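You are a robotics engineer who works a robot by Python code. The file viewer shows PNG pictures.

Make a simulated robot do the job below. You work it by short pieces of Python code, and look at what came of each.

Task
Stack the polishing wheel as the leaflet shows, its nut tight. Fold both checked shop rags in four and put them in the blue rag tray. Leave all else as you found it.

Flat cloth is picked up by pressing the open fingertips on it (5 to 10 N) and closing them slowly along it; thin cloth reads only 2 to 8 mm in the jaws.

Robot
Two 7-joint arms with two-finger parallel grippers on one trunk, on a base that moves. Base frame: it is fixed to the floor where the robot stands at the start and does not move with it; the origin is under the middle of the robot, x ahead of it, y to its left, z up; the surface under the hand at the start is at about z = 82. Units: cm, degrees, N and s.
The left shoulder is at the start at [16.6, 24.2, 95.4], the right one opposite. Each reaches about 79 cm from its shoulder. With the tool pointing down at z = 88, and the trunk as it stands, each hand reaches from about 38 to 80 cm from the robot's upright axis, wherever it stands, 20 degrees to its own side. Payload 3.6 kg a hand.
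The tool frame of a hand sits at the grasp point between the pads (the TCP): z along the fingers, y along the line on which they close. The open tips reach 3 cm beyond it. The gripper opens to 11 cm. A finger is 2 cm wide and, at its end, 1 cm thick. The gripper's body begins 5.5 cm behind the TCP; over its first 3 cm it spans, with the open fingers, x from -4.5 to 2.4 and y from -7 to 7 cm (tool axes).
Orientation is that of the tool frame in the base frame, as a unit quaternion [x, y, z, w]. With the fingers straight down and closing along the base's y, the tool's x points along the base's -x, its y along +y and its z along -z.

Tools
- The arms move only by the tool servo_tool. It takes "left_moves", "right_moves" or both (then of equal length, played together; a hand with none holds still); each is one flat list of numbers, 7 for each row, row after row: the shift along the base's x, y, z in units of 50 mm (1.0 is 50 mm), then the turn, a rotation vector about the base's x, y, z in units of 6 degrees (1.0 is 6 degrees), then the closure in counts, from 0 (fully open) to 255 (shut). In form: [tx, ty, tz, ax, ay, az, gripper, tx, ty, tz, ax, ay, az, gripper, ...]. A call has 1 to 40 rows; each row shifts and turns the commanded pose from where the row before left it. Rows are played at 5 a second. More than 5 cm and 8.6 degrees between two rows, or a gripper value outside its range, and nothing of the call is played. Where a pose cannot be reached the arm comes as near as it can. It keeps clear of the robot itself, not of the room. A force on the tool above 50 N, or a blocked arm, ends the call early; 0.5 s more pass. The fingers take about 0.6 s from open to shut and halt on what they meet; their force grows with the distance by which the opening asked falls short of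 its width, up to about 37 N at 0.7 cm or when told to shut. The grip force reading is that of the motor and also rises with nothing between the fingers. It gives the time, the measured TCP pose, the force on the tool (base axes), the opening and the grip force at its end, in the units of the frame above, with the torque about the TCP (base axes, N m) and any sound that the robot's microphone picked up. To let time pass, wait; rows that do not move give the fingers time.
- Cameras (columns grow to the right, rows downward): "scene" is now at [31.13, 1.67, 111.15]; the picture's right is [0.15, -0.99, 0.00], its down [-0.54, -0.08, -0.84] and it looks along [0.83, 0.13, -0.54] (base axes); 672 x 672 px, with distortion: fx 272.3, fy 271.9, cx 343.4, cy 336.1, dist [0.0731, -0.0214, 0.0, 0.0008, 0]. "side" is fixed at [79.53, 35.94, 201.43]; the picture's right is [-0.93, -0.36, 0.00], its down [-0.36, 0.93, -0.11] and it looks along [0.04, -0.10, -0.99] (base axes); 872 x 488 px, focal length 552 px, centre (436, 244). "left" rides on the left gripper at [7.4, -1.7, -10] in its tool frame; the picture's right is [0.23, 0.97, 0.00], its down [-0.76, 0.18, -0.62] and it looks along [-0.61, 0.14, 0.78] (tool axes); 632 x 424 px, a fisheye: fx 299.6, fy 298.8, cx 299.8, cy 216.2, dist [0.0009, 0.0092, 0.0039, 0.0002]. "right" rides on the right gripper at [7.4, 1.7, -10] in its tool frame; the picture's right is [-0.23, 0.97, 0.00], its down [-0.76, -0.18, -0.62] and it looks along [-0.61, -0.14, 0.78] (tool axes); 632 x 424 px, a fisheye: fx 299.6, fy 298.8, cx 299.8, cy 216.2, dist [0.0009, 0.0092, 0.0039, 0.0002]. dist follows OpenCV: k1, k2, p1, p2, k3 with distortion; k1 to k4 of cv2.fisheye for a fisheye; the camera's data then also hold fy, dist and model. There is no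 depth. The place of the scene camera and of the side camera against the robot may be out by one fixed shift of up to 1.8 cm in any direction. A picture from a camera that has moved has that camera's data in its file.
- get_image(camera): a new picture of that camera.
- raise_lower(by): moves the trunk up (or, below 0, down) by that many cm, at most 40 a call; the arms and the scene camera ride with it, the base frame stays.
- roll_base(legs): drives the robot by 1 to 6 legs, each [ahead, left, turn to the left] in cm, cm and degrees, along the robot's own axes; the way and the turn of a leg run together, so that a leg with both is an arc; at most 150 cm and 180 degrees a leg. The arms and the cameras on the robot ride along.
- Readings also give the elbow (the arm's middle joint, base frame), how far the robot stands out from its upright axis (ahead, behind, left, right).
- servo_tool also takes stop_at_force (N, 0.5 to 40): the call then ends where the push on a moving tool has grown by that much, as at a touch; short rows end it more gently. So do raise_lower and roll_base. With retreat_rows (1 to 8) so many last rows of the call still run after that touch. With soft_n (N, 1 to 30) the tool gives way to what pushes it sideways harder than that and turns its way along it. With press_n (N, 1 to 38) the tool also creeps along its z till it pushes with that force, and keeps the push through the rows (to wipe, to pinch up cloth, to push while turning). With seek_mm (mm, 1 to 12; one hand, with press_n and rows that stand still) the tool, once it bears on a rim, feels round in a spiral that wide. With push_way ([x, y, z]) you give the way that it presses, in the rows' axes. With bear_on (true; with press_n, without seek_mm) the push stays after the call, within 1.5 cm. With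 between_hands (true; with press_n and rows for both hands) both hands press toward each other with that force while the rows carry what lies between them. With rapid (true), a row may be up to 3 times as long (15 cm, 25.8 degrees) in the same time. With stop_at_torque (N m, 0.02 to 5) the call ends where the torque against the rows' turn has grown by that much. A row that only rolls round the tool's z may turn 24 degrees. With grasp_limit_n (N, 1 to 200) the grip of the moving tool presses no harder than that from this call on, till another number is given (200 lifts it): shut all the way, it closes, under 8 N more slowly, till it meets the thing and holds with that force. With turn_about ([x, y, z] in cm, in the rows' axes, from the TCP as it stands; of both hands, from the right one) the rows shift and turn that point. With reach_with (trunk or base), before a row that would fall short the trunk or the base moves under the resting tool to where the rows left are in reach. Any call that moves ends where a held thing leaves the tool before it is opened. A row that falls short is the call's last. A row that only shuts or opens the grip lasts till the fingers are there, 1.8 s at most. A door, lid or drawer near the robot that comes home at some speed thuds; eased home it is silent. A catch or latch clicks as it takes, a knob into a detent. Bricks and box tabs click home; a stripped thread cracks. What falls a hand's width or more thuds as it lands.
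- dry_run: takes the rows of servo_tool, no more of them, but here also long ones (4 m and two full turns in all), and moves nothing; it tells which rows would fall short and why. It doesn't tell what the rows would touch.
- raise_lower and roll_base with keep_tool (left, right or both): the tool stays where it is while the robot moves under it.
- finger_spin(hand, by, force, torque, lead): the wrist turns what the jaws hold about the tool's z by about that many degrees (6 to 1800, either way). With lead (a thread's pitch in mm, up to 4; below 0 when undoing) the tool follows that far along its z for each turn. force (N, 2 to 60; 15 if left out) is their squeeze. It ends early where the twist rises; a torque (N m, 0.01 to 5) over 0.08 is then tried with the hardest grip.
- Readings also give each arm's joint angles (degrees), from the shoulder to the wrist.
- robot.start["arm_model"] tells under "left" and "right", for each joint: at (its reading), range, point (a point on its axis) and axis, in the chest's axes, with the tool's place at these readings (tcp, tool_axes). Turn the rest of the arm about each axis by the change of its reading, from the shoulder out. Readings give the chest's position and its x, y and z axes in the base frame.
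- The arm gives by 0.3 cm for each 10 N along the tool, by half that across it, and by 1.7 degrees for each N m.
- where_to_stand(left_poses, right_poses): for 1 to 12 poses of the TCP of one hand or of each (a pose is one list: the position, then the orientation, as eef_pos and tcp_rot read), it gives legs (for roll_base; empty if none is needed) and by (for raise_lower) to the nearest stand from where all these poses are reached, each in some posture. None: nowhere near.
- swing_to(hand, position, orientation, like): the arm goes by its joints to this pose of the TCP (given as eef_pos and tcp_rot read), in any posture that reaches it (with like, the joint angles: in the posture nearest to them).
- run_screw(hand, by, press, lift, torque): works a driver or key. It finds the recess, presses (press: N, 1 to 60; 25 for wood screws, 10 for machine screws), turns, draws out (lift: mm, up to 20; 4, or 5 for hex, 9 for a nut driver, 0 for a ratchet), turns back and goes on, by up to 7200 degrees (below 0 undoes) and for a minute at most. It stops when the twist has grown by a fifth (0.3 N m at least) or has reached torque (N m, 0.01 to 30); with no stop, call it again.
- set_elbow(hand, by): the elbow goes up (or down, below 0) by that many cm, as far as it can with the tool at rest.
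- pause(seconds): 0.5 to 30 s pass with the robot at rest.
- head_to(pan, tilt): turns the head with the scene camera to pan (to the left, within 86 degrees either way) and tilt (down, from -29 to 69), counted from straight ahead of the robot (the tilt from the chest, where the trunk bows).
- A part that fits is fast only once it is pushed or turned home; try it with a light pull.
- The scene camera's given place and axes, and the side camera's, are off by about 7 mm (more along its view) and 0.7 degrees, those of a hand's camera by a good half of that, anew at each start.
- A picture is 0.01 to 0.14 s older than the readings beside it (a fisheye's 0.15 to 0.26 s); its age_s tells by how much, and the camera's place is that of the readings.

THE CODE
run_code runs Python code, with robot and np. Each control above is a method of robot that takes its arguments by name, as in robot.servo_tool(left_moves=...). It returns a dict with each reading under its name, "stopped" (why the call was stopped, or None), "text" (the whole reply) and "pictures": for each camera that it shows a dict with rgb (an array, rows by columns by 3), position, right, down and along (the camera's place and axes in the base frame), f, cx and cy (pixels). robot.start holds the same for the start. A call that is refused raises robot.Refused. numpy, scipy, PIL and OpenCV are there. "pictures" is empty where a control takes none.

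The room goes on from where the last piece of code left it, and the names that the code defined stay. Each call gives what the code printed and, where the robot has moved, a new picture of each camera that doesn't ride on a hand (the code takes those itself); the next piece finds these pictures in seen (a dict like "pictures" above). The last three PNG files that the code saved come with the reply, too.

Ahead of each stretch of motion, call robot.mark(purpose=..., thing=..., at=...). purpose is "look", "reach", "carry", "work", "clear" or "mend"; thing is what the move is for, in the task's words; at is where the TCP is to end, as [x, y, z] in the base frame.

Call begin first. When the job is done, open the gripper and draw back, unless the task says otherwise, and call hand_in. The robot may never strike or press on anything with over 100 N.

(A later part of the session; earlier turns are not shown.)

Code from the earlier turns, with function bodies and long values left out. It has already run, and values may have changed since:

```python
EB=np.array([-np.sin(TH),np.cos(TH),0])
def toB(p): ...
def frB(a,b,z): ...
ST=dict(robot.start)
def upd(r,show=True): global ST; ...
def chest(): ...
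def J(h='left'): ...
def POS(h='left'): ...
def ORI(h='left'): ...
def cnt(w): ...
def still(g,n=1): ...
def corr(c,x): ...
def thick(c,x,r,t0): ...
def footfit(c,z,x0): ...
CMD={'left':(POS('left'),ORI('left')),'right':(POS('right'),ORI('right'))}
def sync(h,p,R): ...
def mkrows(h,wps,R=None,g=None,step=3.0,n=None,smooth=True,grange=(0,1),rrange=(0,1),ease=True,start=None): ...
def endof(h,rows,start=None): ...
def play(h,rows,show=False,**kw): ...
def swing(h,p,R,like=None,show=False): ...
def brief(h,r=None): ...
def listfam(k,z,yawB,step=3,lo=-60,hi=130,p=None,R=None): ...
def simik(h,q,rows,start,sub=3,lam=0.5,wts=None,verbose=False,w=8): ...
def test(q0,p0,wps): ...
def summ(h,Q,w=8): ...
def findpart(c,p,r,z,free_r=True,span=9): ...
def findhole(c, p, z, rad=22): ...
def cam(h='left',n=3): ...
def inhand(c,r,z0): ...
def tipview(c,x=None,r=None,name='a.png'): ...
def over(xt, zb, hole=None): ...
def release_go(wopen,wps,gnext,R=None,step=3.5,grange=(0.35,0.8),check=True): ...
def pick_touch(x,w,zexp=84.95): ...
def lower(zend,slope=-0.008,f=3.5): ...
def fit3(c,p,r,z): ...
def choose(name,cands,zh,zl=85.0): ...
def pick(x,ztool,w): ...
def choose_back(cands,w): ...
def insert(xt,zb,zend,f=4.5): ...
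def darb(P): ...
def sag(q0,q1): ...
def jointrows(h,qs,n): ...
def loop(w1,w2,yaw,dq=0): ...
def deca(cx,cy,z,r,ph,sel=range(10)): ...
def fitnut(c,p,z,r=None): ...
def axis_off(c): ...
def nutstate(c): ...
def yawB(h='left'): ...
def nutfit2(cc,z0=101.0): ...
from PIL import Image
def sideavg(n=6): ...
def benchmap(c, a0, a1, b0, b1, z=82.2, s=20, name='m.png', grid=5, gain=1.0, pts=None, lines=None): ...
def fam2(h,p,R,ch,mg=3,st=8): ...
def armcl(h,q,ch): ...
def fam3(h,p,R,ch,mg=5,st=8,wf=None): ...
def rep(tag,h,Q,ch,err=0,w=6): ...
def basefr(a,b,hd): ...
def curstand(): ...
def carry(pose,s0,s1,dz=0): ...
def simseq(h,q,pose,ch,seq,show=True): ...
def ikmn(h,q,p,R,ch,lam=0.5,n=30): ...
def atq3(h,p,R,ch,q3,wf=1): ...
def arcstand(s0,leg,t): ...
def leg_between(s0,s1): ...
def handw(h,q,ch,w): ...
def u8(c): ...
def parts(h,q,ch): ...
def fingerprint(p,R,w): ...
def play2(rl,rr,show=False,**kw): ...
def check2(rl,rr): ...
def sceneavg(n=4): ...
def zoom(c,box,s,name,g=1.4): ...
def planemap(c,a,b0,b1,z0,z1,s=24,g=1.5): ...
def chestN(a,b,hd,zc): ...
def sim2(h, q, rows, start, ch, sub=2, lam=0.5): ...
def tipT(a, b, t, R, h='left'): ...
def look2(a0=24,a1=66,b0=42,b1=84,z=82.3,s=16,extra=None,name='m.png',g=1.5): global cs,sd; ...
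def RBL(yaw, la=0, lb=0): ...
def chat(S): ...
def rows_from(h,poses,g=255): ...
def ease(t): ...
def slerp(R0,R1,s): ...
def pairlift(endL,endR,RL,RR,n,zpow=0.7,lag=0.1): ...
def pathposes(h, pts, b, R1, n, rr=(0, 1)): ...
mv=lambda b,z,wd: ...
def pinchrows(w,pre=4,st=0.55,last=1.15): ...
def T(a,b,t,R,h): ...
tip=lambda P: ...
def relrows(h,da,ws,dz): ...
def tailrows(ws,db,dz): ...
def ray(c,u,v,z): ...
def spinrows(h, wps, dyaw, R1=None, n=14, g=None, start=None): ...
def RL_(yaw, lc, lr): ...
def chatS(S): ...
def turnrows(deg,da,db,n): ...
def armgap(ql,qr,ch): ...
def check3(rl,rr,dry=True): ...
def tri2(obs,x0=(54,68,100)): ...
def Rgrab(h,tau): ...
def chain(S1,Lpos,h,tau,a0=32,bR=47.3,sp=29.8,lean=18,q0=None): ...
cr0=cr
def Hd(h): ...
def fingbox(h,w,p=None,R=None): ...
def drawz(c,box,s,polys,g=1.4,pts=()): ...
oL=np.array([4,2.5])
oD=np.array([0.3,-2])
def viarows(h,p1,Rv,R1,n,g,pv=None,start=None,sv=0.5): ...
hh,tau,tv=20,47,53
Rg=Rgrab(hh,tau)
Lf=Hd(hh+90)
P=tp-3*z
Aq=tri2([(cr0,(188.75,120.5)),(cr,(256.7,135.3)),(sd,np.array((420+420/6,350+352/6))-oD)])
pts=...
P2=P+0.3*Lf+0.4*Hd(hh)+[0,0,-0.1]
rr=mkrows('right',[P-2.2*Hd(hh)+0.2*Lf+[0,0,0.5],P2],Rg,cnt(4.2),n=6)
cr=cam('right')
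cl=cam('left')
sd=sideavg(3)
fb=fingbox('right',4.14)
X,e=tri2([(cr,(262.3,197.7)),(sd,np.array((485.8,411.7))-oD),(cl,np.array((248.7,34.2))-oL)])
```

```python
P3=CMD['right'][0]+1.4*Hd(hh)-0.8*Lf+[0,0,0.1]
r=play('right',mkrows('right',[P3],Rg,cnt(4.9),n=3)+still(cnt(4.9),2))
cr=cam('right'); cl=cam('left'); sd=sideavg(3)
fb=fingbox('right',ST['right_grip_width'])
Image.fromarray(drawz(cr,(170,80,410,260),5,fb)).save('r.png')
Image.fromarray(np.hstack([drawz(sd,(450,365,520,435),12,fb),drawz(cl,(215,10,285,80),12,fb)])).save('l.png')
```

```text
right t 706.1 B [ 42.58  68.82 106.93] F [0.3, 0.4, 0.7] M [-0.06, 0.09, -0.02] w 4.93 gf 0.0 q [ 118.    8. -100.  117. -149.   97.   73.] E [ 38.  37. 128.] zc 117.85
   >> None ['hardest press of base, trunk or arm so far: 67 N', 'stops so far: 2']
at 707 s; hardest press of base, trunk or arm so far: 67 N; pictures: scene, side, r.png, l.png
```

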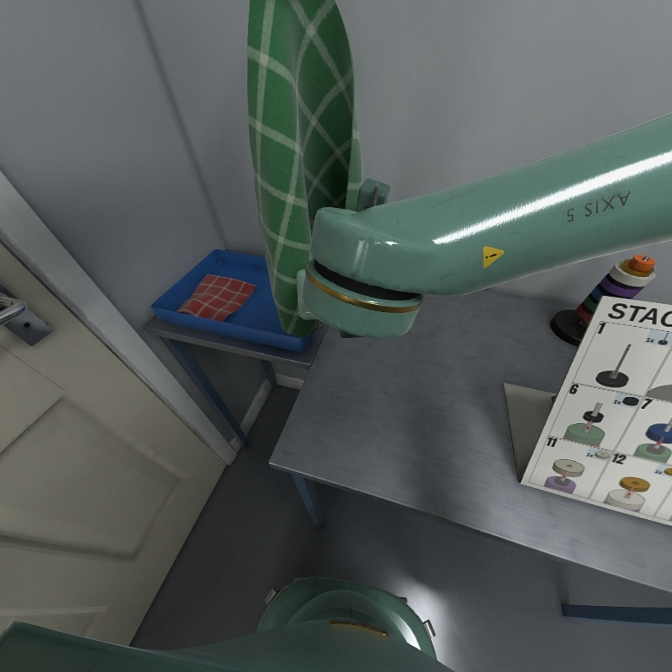

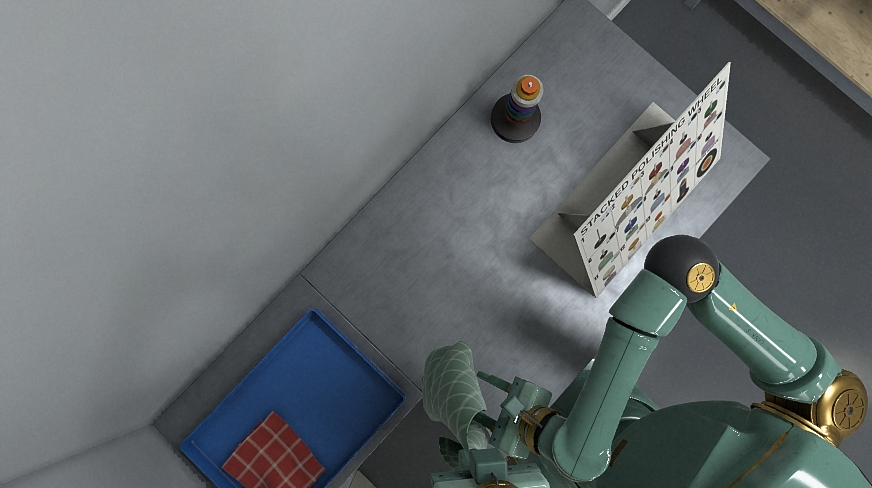

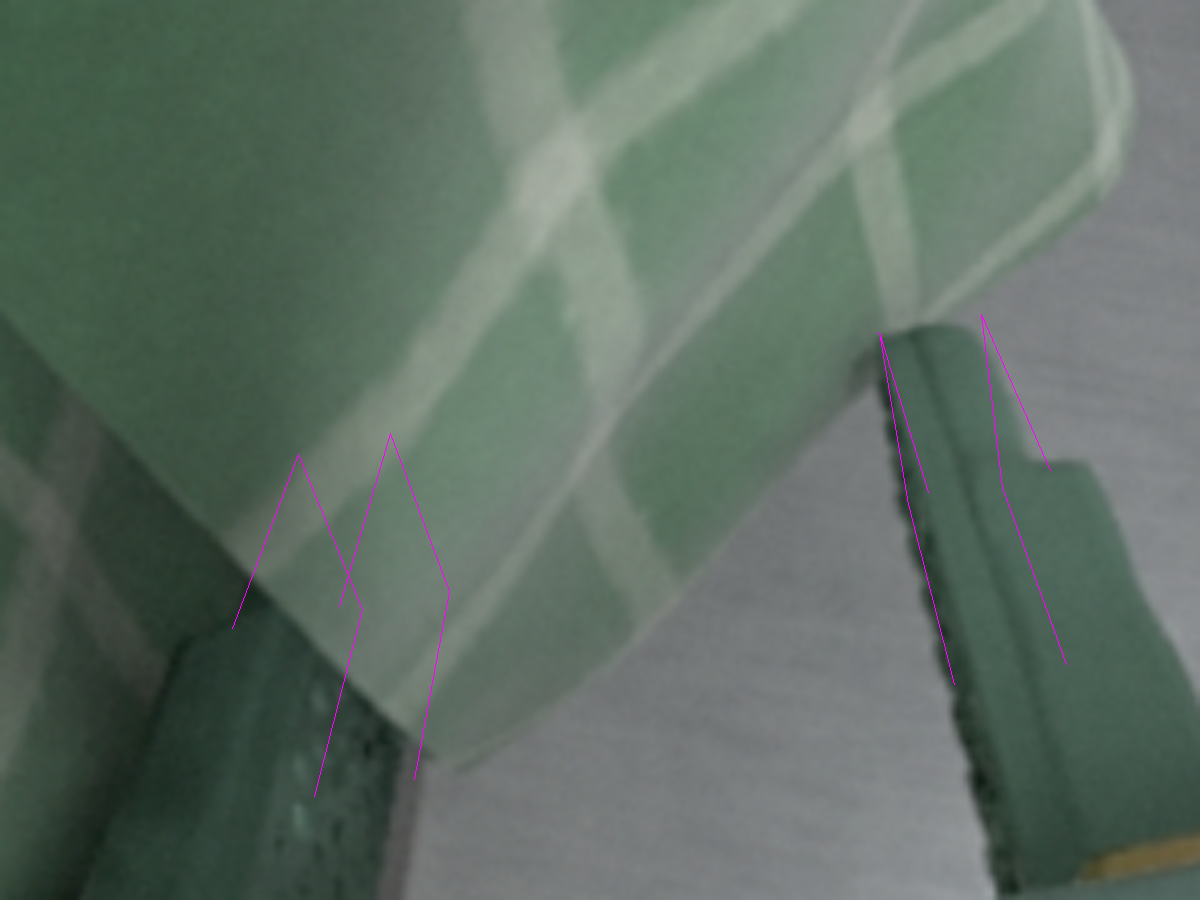

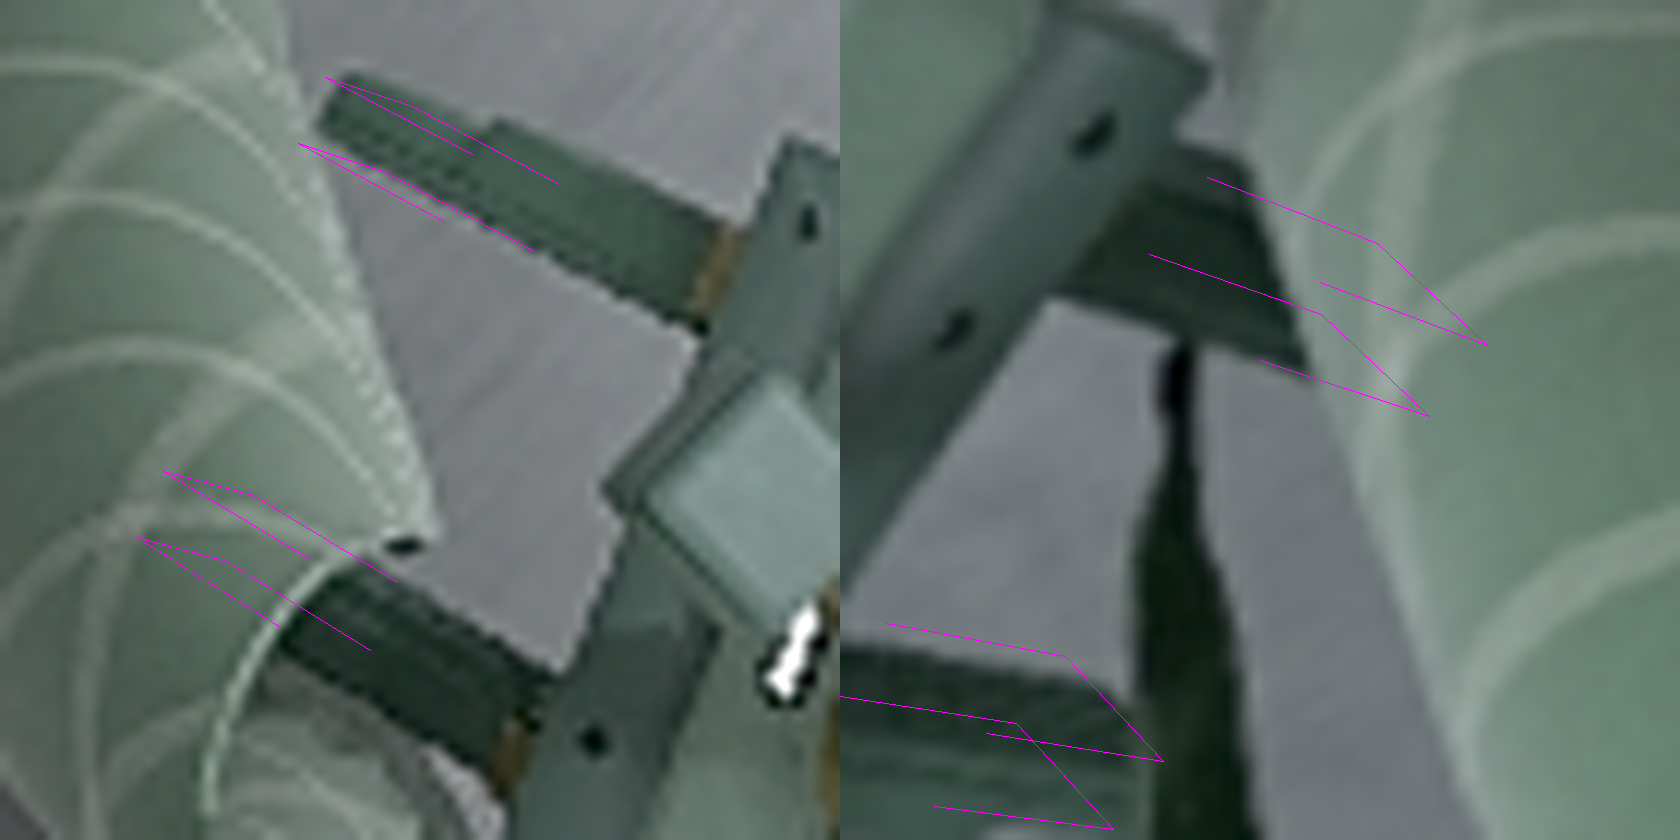

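```python
P4=CMD['right'][0]-0.7*Lf-0.2*Hd(hh)
rows=mkrows('right',[P4],Rg,255,n=3)+still(255,3)
r=play('right',rows)
cr=cam('right'); cl=cam('left'); sd=sideavg(3)
fb=fingbox('right',ST['right_grip_width'])
Image.fromarray(drawz(cr,(150,60,450,300),4,[])).save('r.png')
Image.fromarray(np.hstack([drawz(sd,(450,365,520,435),12,fb),drawz(cl,(215,10,285,80),12,fb)])).save('l.png')
```

```text
right t 707.9 B [ 42.65  68.07 106.9 ] F [0.5, 0.3, 0.6] M [-0.05, 0.09, 0.0] w 0.22 gf 36.9 q [ 118.    9. -100.  118. -149.   97.   73.] E [ 39.  37. 128.] zc 117.85
   >> None ['hardest press of base, trunk or arm so far: 67 N', 'stops so far: 2']
at 709 s; hardest press of base, trunk or arm so far: 67 N; pictures: scene, side, r.png, l.png
```

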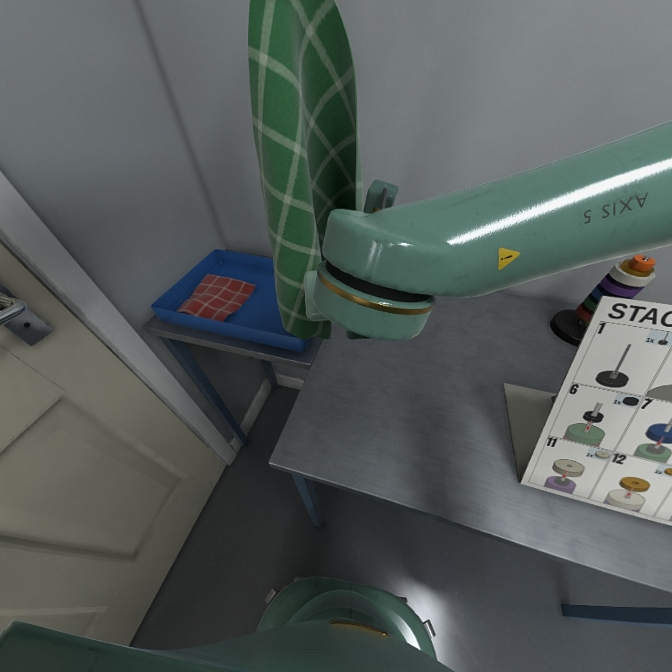

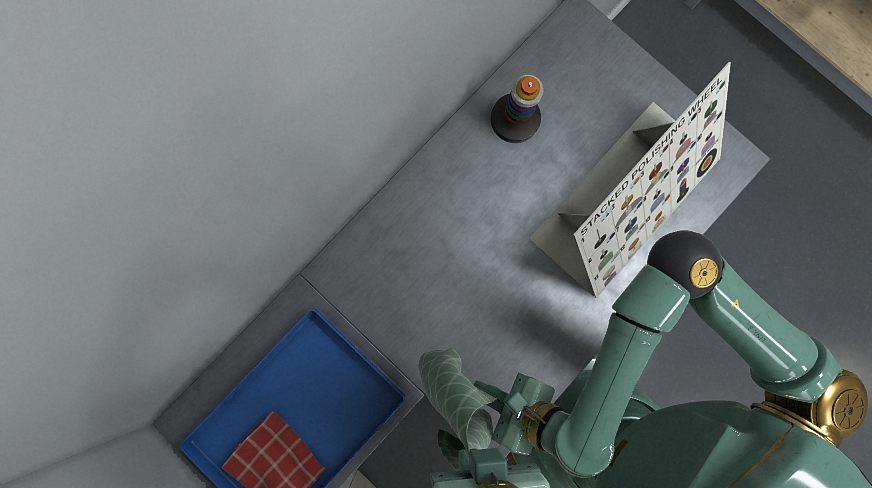

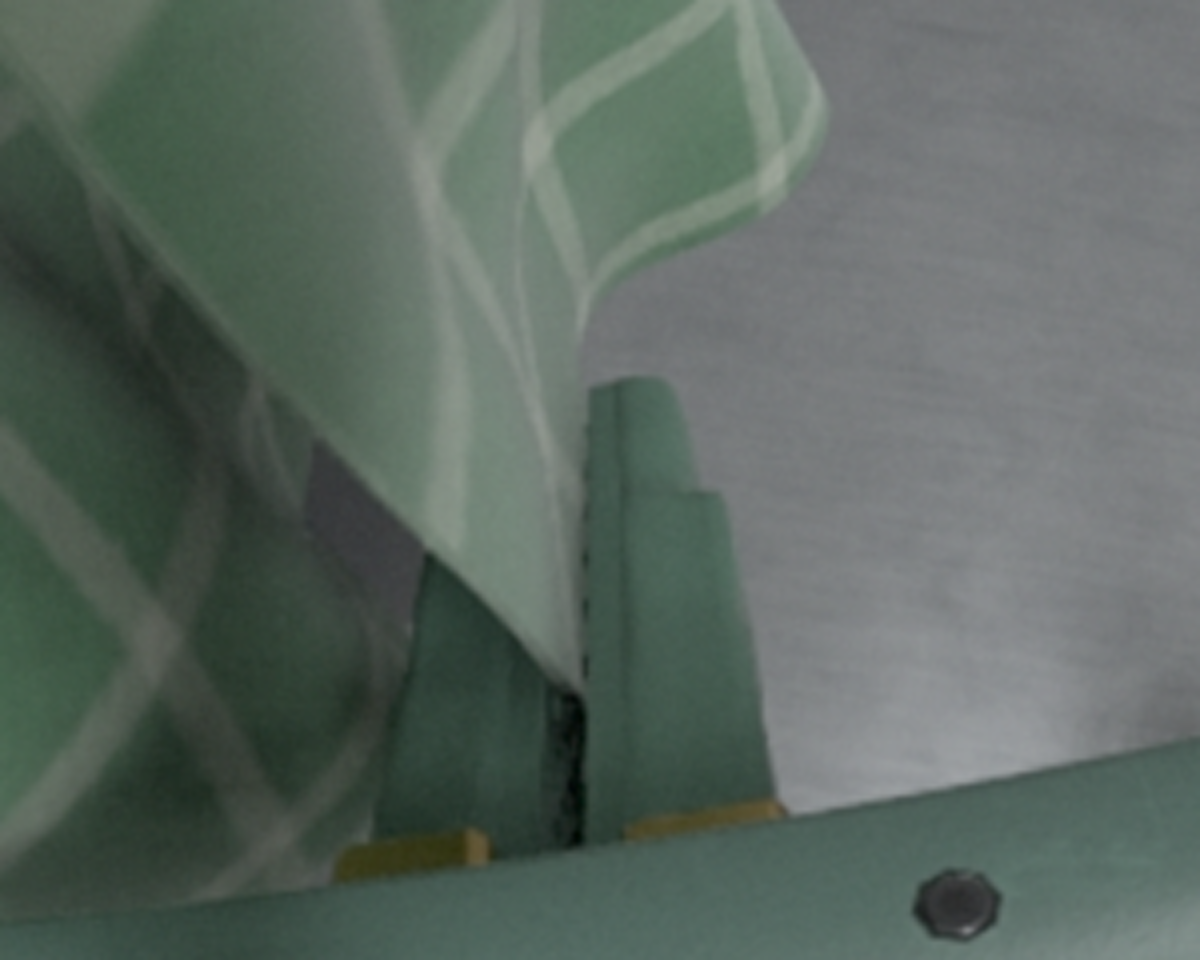

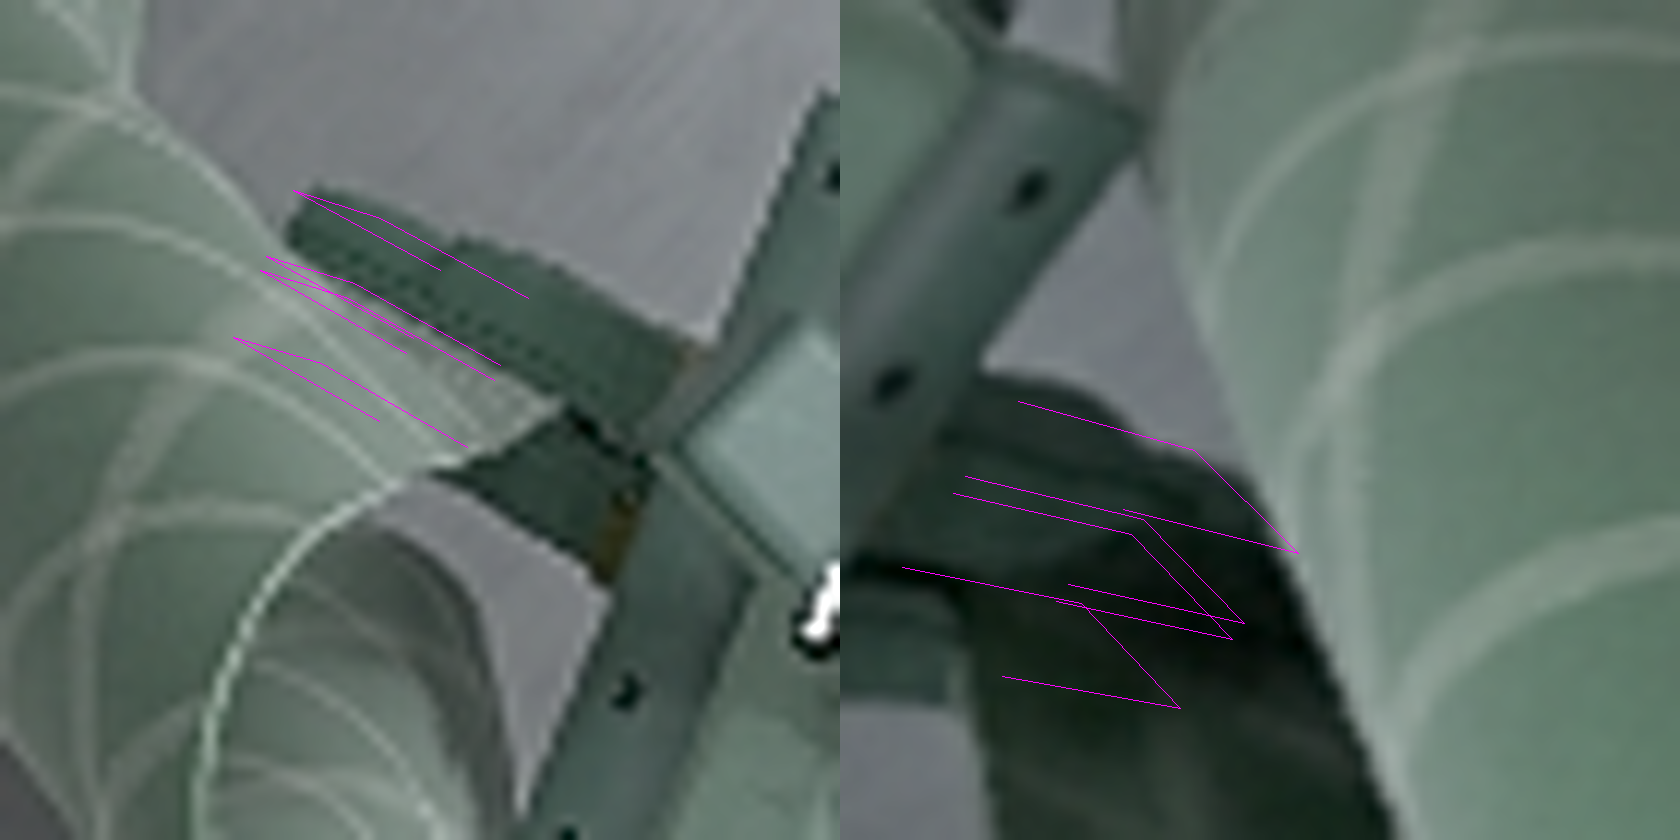

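```python
eR=np.array([1.0,0,-1.7]); eL=np.array([-1.0,0,2.2])   # where the top edge leaves each grip (tool frame)
def exitp(h,pose=None):
    p,R=pose or CMD[h]; return p+R.apply(eR if h=='right' else eL)
print(toB(exitp('left')),toB(exitp('right')),np.linalg.norm(exitp('left')-exitp('right')))
a0=33.0; bRe=49.3; spc=25.3; zt=115.0
RRh=RBL(-90,0,26); RLh=RBL(-90,0,16)
def spread(n=22):
    XL0,XR0=exitp('left'),exitp('right'); XL1,XR1=frB(a0,bRe+spc,zt),frB(a0,bRe,zt)
    PL=[];PR=[];D=[]
    for i in range(1,n+1):
        s=ease(i/n)
        xr=XR0+(XR1-XR0)*s; xr[2]=XR0[2]+(zt-XR0[2])*min(1,s*1.8)+2.0*np.sin(np.pi*s)
        xl=XL0+(XL1-XL0)*s+3.0*np.sin(np.pi*s)*np.array(EB); xl[2]+=3.0*np.sin(np.pi*s)
        Rl=slerp(CMD['left'][1],RLh,s); Rr=slerp(CMD['right'][1],RRh,s)
        PL.append((xl-Rl.apply(eL),Rl)); PR.append((xr-Rr.apply(eR),Rr)); D.append(np.linalg.norm(xl-xr))
    return rows_from('left',PL),rows_from('right',PR),np.round(D,1)
rl,rr,D=spread(); print(D); check3(rl,rr)
QR=sim2('right',J('right'),rr,CMD['right'],chest())[0]; print(QR[::3].round())
```

```text
[ 45.09  73.31 133.96] [ 42.35  67.94 108.82] 25.850711252994774
[25.3 24.8 24.1 23.5 23.  22.5 22.  21.7 21.5 21.4 21.5 21.6 22.  22.5 22.9 23.3 23.7 24.  24.4 24.7 25.  25.3]
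chk        l q [116.  47. -73. 121. -96. 113. 127.] E [ 22. 106. 125.] mg 23(j6) arm 47.3 hand 38.3 wall 36.0 arb 63.8 err 0.00
chk        r q [ 142.   24. -106.  121.  -96.  124.  -40.] E [ 32.  28. 137.] mg 18(j5) arm 17.3 hand 14.3 wall 38.7 arb 43.1 err 0.00
n 22 hand-hand min 8.2 end 10.7 elbow/leaflet min [22.8 22.8 22.5 23. ]
armgap min 23.0 end 23.3 | R j2 min 10 L j2 min 18
dry: every row is in reach
[[ 119.   10.  -99.  119. -146.   97.   70.]
 [ 122.   14.  -96.  120. -135.   96.   57.]
 [ 126.   19.  -94.  120. -121.   97.   39.]
 [ 131.   22.  -93.  118. -108.  103.   18.]
 [ 135.   24.  -95.  117. -100.  110.   -2.]
 [ 138.   25.  -99.  118.  -97.  117.  -19.]
 [ 140.   24. -103.  120.  -96.  121.  -32.]
 [ 142.   24. -106.  121.  -96.  124.  -40.]]
at 710 s; hardest press of base, trunk or arm so far: 67 N; pictures: scene, side
```

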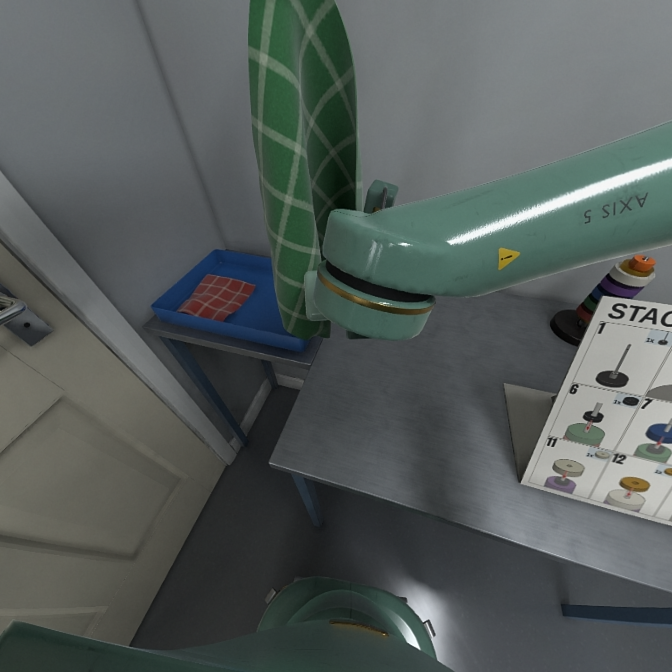

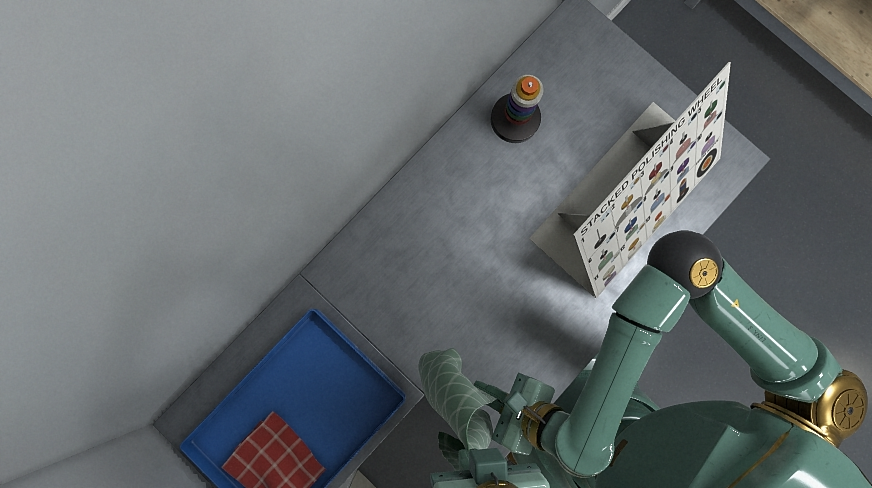

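```python
robot.mark(purpose='work',thing='green rag, spread for the first fold',at=list(endof('right',rr)[0]))
ch=chest(); QR=sim2('right',J('right'),rr,CMD['right'],ch)[0]
r=play2(rl,rr); print(parts('right',J('right'),chest()))
upd(robot.pause(seconds=2),False)
cs=sceneavg(3); cr=cam('right'); cl=cam('left')
Image.fromarray(planemap(cs,33,40,84,80,122,s=22)).save('s.png')
zoom(cr,(0,0,632,424),2,'r.png'); zoom(cl,(0,0,632,424),2,'l.png')
```

```text
left t 714.9 B [ 32.88  76.21 116.91] F [0.1, -0.7, 0.9] M [0.11, 0.01, 0.04] w 0.18 gf 37.1 q [116.  47. -73. 121. -97. 113. 127.] E [ 22. 107. 125.] zc 117.85
right t 714.9 B [ 32.93  47.62 113.98] F [0.8, 0.3, -0.3] M [-0.05, 0.07, -0.08] w 0.22 gf 36.7 q [ 142.   24. -106.  121.  -96.  125.  -41.] E [ 32.  28. 137.] zc 117.85
   >> None ['hardest press of base, trunk or arm so far: 67 N', 'stops so far: 2']
[33.9 34.2 32.4 31.3]
at 717 s; hardest press of base, trunk or arm so far: 67 N; pictures: scene, side, s.png, r.png, l.png
```

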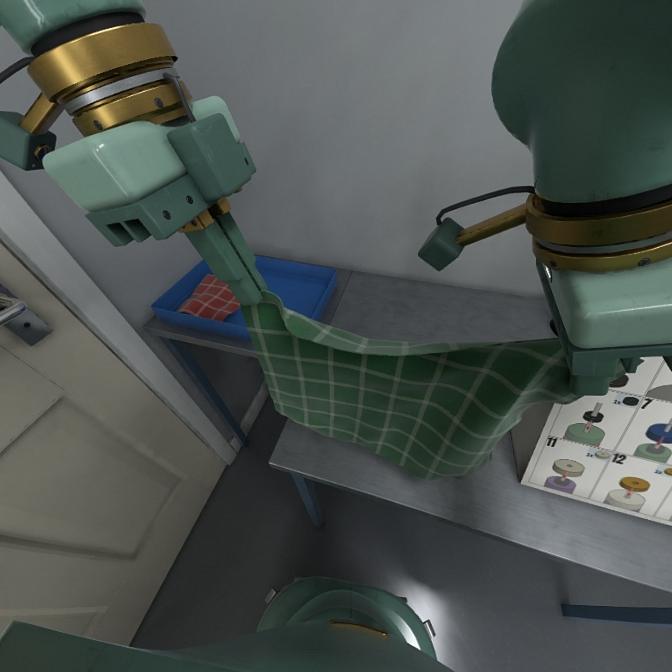

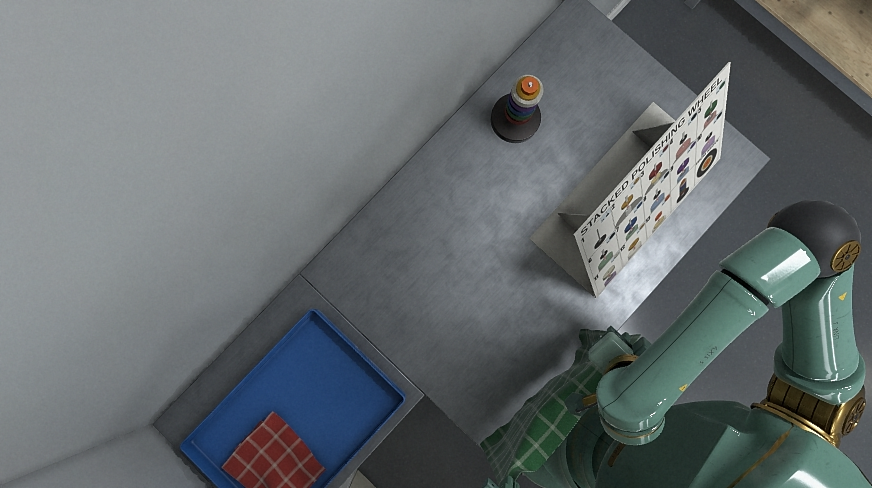

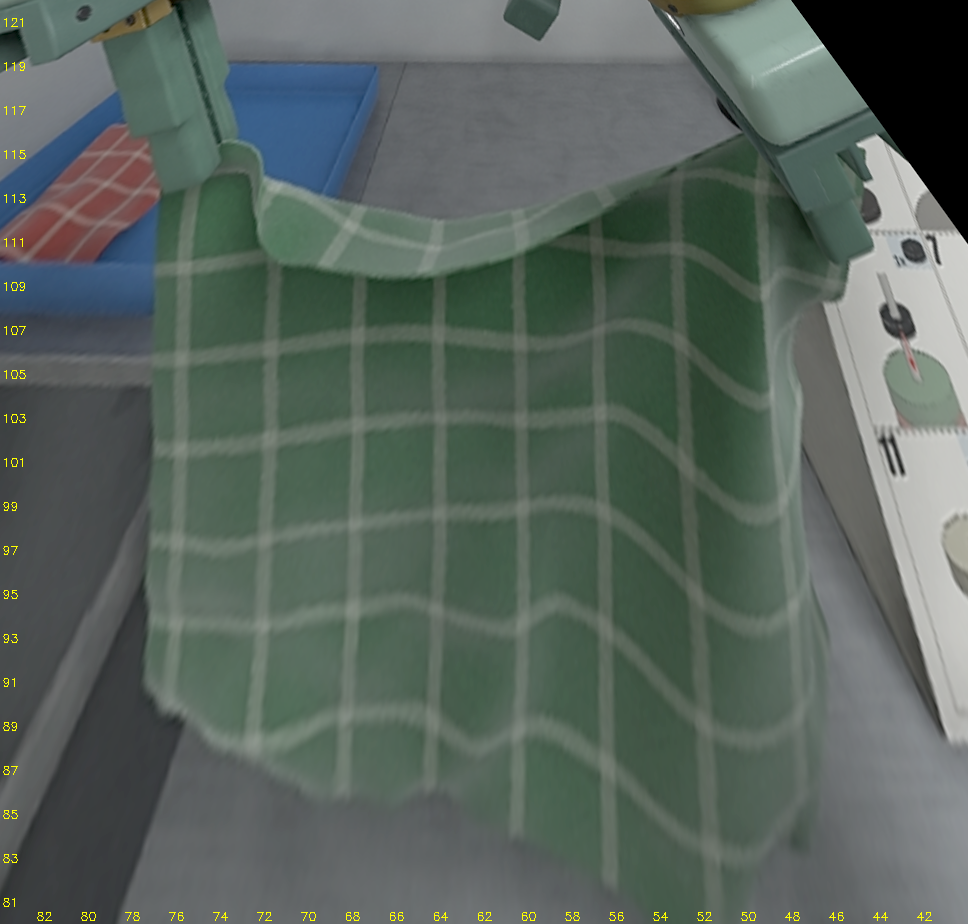

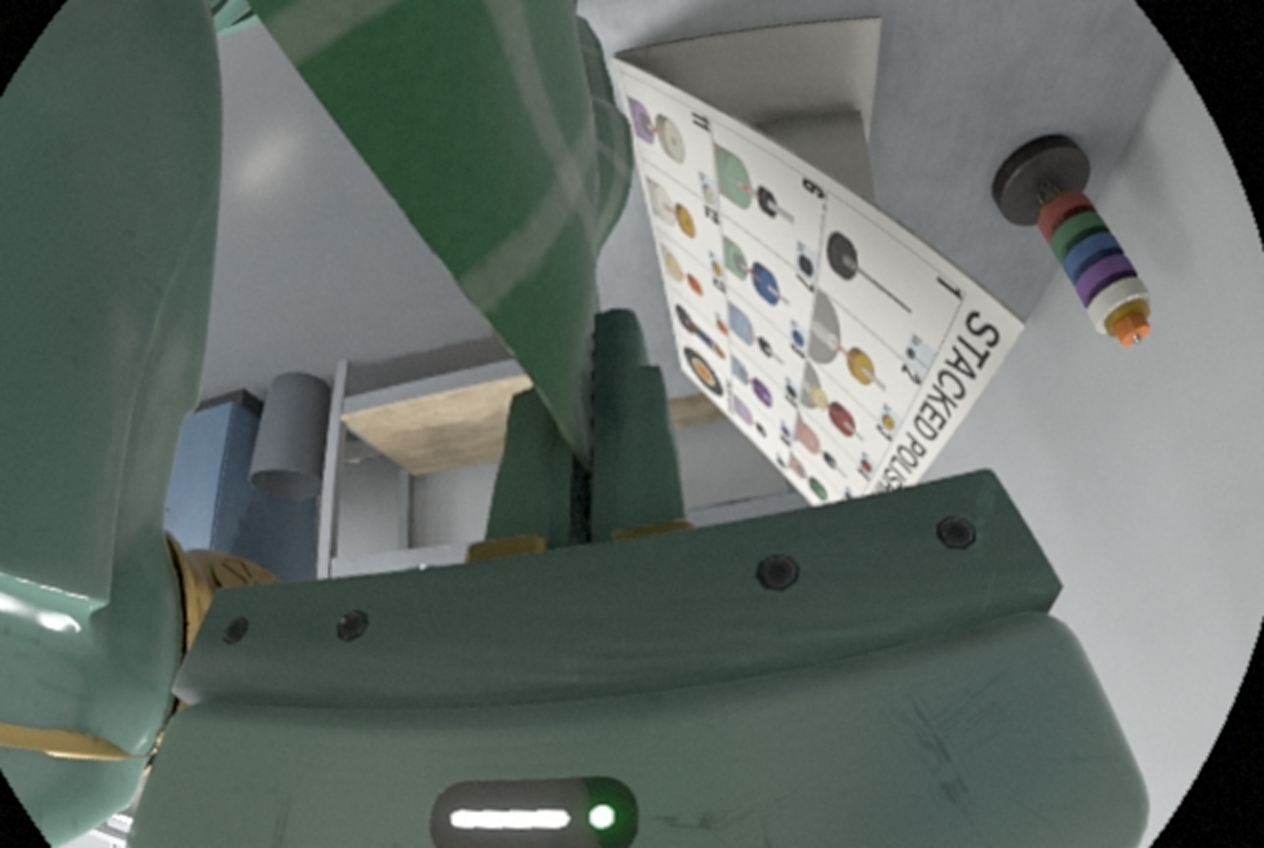

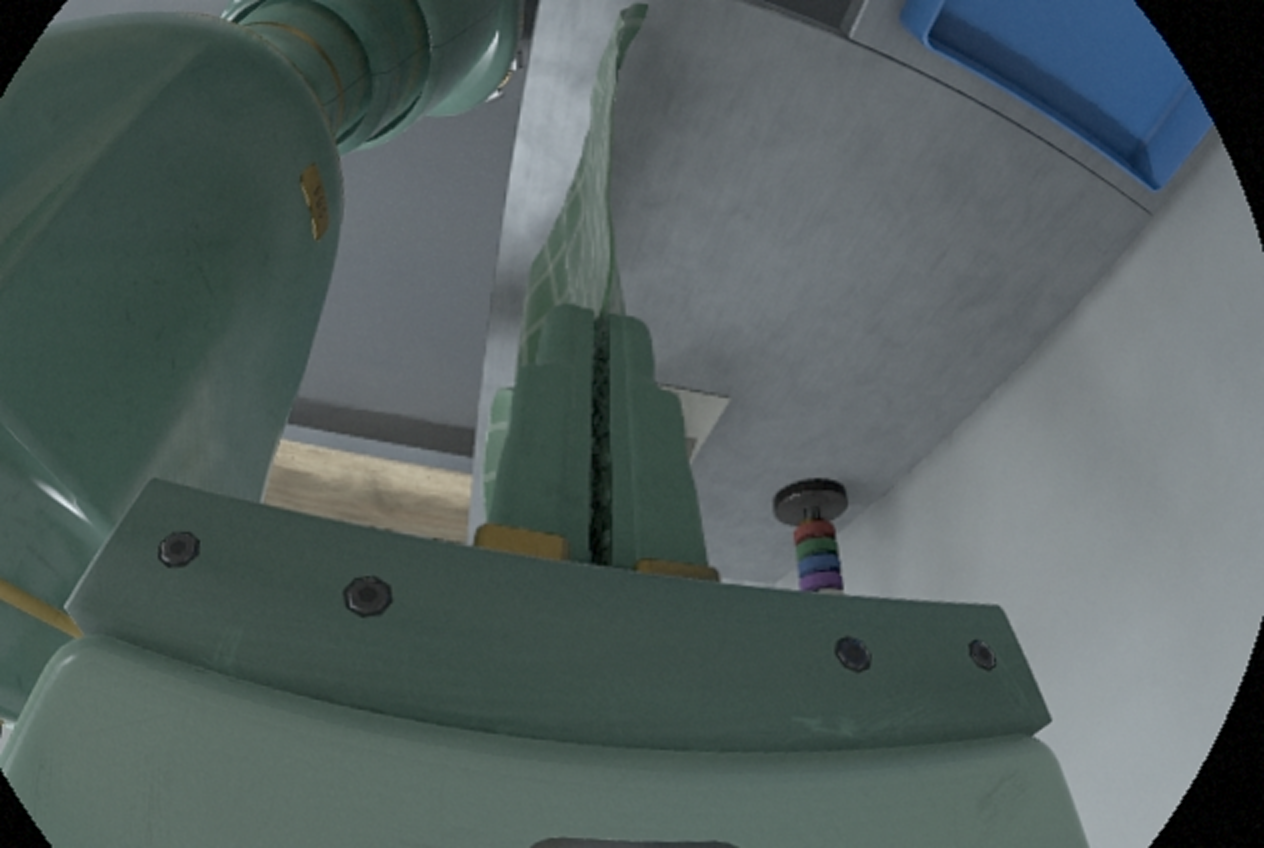

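```python
def poseE(h,a,b,z,R): return (frB(a,b,z)-R.apply(eR if h=='right' else eL),R)
RRh=RBL(-90,0,35); RLh=RBL(-90,0,14)
pR=poseE('right',33,48.8,114.7,RRh); pL=poseE('left',33,75.0,114.7,RLh)
rl=mkrows('left',[pL[0]],RLh,255,n=4); rr=mkrows('right',[pR[0]],RRh,255,n=4)
check3(rl,rr)
r=play2(rl+still(255,4),rr+still(255,4))
cs=sceneavg(3); cr=cam('right'); cl=cam('left'); sd=sideavg(3)
Image.fromarray(planemap(cs,33,40,84,78,120,s=22)).save('s.png')
Image.fromarray(np.hstack([zoom(cr,(100,0,400,250),3,None),zoom(cl,(150,0,450,250),3,None)])).save('l.png')
zoom(sd,(460,300,680,488),5,'m.png')
```

```text
chk        l q [117.  47. -75. 121. -98. 115. 126.] E [ 22. 106. 125.] mg 23(j4) arm 47.1 hand 38.4 wall 45.4 arb 63.9 err 0.00
chk        r q [ 145.   19. -111.  120.  -98.  130.  -45.] E [ 32.  30. 139.] mg 23(j4) arm 27.3 hand 14.0 wall 45.3 arb 42.6 err 0.00
n 4 hand-hand min 10.7 end 10.9 elbow/leaflet min [34.1 34.5 32.5 31.4]
armgap min 21.3 end 21.3 | R j2 min 19 L j2 min 47
dry: every row is in reach
left t 718.6 B [ 32.85  76.52 116.63] F [0.1, -0.5, 0.7] M [0.07, 0.02, 0.04] w 0.18 gf 37.3 q [117.  47. -74. 121. -98. 115. 126.] E [ 22. 106. 125.] zc 117.85
right t 718.6 B [ 32.91  46.98 113.98] F [0.8, 0.3, -0.3] M [-0.04, 0.07, -0.09] w 0.22 gf 36.8 q [ 145.   19. -111.  120.  -98.  130.  -44.] E [ 32.  31. 139.] zc 117.85
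   >> None ['hardest press of base, trunk or arm so far: 67 N', 'stops so far: 2']
at 720 s; hardest press of base, trunk or arm so far: 67 N; pictures: scene, side, s.png, l.png, m.png
```

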